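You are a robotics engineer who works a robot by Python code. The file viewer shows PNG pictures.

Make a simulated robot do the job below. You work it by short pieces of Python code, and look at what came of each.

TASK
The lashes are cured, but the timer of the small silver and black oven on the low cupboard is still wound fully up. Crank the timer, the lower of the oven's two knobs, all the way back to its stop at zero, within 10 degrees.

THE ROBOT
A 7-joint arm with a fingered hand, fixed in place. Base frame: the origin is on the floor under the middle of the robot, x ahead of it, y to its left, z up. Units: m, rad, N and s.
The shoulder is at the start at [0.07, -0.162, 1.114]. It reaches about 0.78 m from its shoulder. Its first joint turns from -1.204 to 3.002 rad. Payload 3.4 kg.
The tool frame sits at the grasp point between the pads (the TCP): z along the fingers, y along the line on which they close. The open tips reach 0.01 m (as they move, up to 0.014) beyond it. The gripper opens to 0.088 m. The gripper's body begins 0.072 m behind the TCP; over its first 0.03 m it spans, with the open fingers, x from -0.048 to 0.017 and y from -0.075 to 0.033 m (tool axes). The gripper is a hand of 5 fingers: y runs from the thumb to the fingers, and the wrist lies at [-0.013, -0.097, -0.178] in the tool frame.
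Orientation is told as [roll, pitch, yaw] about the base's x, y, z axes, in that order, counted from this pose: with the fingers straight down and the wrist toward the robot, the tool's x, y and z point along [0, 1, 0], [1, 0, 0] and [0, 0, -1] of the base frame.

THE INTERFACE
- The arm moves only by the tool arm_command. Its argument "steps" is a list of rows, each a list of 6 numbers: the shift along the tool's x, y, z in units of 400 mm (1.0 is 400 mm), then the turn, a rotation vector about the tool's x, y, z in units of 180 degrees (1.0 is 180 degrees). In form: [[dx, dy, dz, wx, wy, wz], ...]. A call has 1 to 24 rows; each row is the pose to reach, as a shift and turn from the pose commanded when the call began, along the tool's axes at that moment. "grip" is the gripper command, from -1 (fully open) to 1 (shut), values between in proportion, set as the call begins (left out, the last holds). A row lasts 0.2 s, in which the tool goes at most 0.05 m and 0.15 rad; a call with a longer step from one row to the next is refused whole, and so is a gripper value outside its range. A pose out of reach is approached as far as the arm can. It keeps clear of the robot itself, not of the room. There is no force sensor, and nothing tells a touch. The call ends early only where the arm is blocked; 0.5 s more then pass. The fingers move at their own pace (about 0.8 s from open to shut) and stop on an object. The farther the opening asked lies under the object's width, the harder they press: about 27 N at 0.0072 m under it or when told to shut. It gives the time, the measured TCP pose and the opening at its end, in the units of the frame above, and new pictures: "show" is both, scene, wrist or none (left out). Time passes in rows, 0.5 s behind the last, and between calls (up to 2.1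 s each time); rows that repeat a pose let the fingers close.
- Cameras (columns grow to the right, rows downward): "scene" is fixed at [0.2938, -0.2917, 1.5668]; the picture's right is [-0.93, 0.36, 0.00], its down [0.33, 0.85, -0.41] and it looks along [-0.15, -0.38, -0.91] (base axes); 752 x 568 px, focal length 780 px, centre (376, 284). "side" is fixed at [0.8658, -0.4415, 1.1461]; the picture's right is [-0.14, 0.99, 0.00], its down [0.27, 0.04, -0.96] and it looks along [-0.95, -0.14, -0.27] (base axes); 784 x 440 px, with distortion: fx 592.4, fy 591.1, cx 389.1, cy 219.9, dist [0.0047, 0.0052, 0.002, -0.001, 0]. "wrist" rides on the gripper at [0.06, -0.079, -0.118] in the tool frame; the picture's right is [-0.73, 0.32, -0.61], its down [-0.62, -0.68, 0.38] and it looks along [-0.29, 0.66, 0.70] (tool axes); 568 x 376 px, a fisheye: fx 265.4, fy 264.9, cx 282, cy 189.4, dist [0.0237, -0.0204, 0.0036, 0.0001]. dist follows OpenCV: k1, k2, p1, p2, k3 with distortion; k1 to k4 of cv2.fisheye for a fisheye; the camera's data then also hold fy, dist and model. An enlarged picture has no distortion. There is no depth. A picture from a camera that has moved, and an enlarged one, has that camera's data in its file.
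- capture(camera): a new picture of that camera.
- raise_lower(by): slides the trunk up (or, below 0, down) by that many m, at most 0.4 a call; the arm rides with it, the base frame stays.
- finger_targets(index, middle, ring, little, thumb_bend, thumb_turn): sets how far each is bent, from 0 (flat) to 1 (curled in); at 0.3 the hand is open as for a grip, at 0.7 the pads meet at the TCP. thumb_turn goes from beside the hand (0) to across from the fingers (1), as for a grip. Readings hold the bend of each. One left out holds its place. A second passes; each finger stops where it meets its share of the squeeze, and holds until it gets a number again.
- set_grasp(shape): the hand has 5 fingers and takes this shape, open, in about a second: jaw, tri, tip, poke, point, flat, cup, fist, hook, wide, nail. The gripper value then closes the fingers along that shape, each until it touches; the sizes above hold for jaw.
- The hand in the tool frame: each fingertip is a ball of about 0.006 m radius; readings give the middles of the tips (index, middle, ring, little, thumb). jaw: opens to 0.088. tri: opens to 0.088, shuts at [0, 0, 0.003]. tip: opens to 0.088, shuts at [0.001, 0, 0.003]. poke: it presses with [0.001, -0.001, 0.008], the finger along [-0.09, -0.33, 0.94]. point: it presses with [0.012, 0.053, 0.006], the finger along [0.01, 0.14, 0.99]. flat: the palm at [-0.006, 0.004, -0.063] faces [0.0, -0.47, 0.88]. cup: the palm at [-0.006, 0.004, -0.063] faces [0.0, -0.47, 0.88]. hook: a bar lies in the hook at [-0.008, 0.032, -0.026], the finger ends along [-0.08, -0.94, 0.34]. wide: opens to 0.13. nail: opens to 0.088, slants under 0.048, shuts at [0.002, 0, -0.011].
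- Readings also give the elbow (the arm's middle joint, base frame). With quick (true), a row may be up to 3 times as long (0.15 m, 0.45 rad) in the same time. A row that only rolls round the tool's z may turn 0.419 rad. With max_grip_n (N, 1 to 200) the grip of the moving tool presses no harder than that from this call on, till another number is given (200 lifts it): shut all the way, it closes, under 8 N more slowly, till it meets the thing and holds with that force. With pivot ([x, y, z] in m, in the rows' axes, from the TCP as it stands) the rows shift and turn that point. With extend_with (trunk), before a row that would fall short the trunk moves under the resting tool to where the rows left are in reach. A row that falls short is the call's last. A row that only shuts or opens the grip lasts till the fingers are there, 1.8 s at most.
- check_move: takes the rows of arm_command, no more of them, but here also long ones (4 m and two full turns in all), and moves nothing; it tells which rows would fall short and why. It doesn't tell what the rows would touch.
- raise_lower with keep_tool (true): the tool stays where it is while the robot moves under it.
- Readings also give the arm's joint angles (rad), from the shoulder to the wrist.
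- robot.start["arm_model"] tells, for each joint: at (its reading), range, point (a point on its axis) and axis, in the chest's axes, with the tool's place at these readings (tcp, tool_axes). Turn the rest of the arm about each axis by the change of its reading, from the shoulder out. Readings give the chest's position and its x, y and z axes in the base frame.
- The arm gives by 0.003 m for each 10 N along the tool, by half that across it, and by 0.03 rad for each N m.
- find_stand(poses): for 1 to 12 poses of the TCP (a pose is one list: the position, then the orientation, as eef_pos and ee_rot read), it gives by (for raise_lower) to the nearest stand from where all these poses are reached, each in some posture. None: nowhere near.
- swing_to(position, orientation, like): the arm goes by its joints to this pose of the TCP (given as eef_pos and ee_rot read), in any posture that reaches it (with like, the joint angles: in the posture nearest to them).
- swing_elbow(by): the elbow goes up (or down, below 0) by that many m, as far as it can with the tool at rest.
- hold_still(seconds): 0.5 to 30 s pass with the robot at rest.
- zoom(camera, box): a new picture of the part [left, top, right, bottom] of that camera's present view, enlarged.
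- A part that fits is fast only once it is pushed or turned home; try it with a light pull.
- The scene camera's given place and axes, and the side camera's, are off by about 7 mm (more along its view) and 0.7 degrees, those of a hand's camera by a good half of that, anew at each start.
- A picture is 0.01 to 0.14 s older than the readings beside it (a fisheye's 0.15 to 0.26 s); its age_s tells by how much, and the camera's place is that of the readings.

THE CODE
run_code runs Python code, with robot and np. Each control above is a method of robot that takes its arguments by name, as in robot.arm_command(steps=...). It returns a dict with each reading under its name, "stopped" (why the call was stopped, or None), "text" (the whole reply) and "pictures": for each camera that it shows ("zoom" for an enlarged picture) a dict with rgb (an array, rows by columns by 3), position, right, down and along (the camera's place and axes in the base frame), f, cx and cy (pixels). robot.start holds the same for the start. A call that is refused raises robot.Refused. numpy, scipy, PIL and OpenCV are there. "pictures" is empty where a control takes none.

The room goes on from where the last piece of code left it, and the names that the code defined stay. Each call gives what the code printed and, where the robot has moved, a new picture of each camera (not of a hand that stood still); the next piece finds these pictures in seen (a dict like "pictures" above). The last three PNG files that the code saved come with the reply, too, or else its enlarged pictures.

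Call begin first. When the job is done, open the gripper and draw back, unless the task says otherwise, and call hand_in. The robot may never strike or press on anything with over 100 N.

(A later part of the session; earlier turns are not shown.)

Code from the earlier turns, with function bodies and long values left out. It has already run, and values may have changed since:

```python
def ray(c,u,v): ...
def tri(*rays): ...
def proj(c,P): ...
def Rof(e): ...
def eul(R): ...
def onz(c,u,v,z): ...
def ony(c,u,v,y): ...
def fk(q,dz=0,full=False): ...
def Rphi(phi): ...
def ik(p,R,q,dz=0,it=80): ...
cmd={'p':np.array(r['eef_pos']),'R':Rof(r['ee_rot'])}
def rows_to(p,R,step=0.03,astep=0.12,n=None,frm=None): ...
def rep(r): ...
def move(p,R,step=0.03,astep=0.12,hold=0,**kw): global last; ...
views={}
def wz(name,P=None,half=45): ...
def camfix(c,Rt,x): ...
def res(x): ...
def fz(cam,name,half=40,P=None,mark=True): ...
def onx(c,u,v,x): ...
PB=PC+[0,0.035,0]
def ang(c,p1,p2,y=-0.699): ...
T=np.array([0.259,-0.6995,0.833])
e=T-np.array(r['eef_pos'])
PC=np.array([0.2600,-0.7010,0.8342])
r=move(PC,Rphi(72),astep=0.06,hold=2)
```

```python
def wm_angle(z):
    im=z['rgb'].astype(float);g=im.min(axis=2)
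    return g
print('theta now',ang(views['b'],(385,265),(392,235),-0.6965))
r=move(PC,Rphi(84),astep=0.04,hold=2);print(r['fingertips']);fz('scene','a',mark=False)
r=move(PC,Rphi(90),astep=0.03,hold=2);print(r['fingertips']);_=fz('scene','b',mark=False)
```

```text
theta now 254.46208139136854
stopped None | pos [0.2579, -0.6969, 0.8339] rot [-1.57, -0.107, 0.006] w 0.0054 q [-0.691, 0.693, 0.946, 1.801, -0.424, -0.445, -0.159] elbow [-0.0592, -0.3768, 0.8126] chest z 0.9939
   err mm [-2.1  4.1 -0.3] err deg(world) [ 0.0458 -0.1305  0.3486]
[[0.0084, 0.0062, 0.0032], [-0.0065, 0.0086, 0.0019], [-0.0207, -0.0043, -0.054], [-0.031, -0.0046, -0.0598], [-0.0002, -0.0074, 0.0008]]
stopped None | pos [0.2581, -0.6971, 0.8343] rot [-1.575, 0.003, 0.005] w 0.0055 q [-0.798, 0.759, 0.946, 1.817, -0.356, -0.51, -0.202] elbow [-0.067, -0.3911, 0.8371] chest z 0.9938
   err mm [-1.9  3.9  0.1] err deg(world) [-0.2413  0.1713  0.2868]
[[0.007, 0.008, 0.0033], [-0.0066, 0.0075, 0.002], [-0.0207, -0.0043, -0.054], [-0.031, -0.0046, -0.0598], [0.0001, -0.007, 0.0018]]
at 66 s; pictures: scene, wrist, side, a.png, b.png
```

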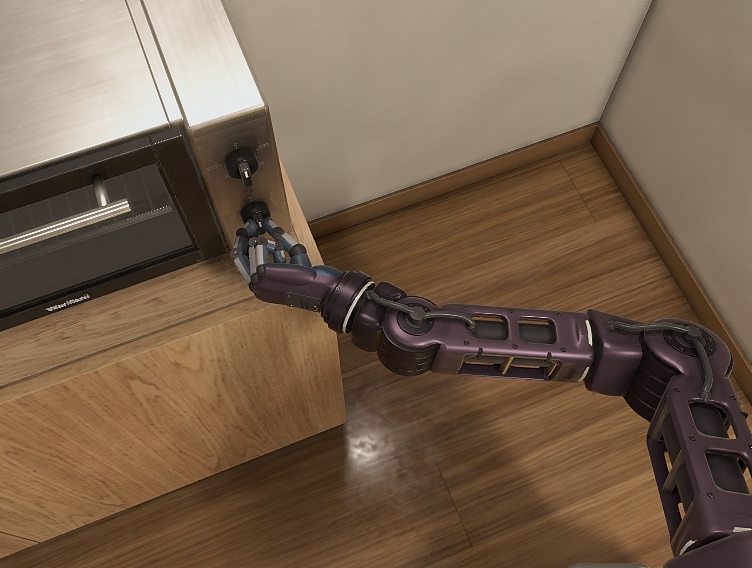

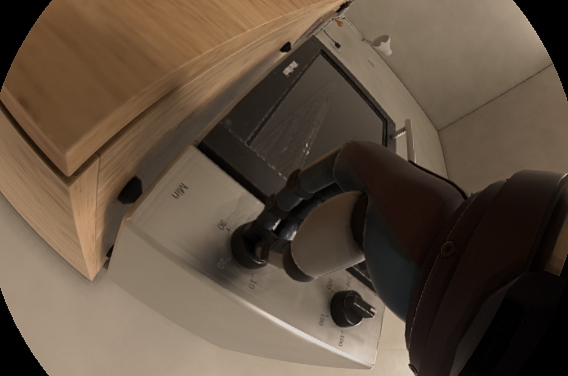

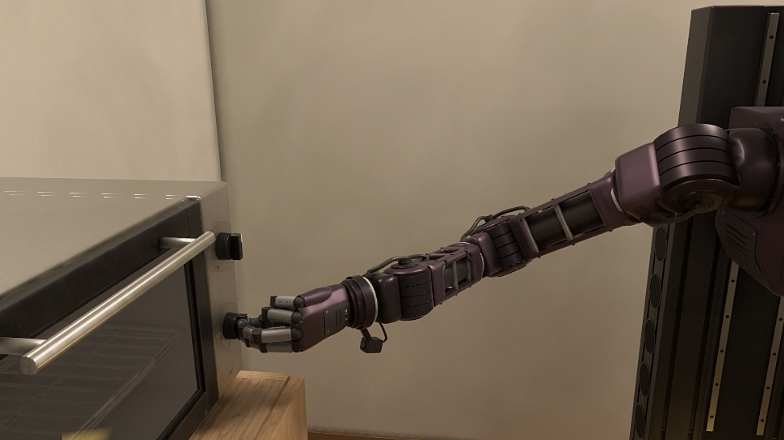

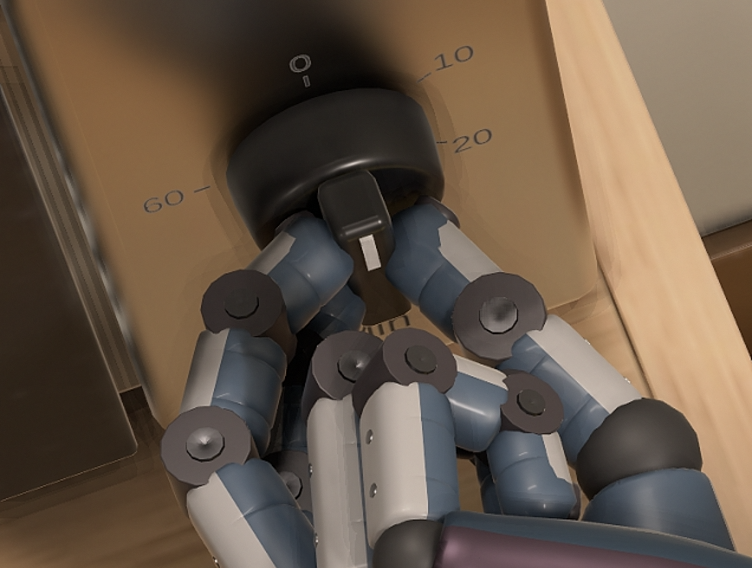

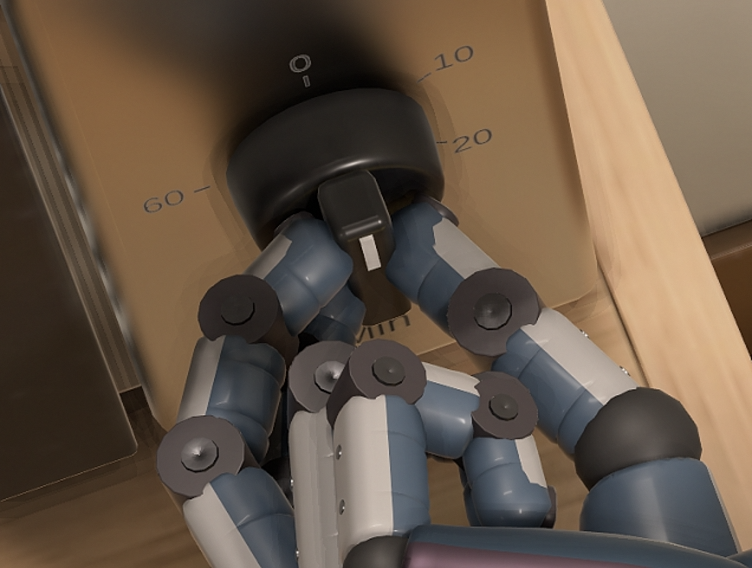

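```python
r=move(PC,Rphi(90),grip=0.2,hold=4)
r=move(PC+[0,0.06,0],Rphi(90),step=0.012,hold=2)
wz('c')
r=move(PC+[0,0.14,0.0],Rphi(90),step=0.02,hold=3,grip=-1)
r=robot.hold_still(seconds=3)
fz('side','a',mark=False);_=fz('scene','b',half=70,P=[0.2645,-0.70,0.885],mark=False)
```

```text
stopped None | pos [0.2591, -0.7007, 0.8346] rot [-1.575, 0.003, 0.003] w 0.0361 q [-0.794, 0.761, 0.948, 1.812, -0.354, -0.508, -0.202] elbow [-0.0706, -0.3927, 0.8355] chest z 0.9942
   err mm [-0.9  0.3  0.4] err deg(world) [-0.2411  0.1715  0.1722]
stopped None | pos [0.2579, -0.6413, 0.8353] rot [-1.575, 0.003, 0.003] w 0.0361 q [-0.813, 0.668, 0.908, 2.056, -0.375, -0.672, -0.25] elbow [-0.0836, -0.3695, 0.8205] chest z 0.9942
   err mm [-2.1 -0.3  1.1] err deg(world) [-0.2411  0.1715  0.1722]
stopped None | pos [0.2575, -0.561, 0.8363] rot [-1.575, 0.003, 0.003] w 0.0848 q [-0.789, 0.553, 0.785, 2.34, -0.456, -0.88, -0.328] elbow [-0.0932, -0.3392, 0.8019] chest z 0.9942
   err mm [-2.5 -0.   2.1] err deg(world) [-0.2411  0.1715  0.1722]
at 75 s; pictures: scene, wrist, side, c.png, a.png, b.png
```

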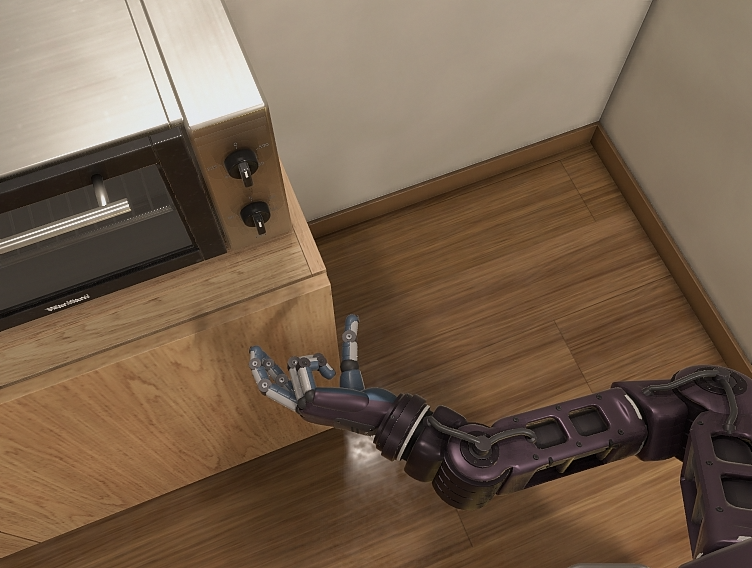

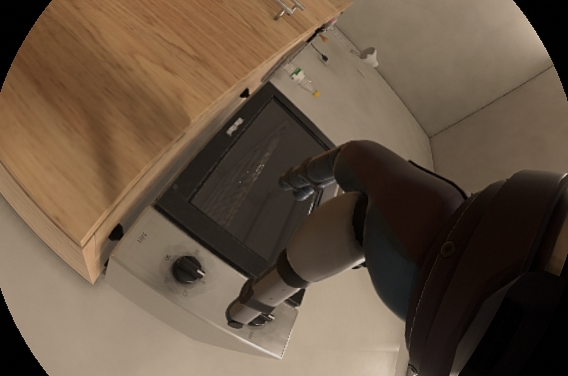

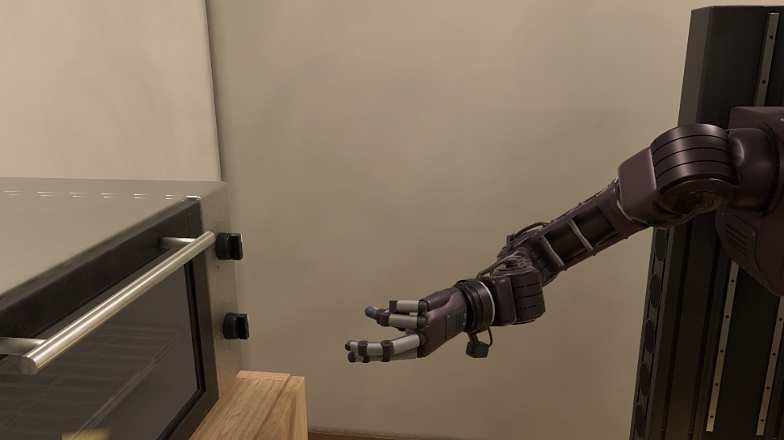

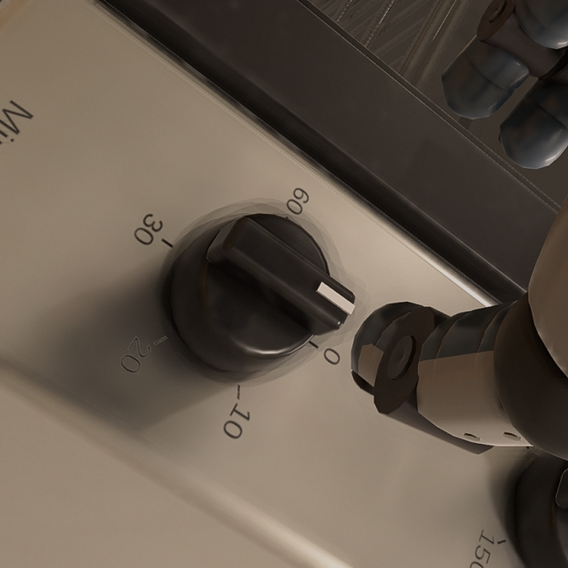

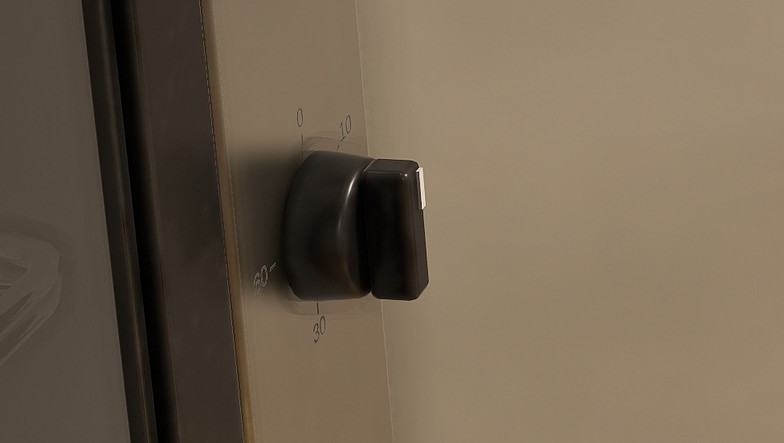

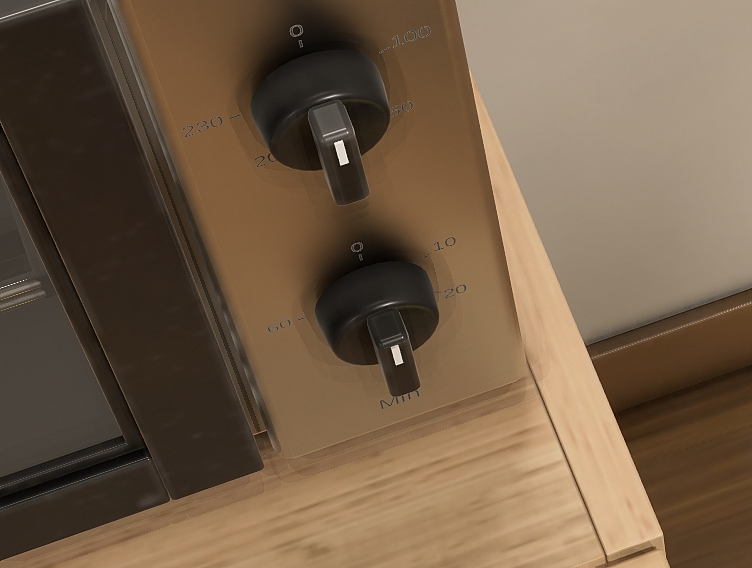

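```python
print('pointer',ang(views['c'],(320,287),(353,309)),'dial zero',ang(views['c'],(167,243),(315,346),-0.724))
print('scene pointer',ang(views['b'],(398.5,364),(395.3,346),-0.6965))
```

```text
pointer 271.5755457254788 dial zero 269.5537074675923
scene pointer 267.1656608781881
at 75 s; pictures: none, as the robot has not moved
```

Request:
hand_in()

```text
Handed in.
```

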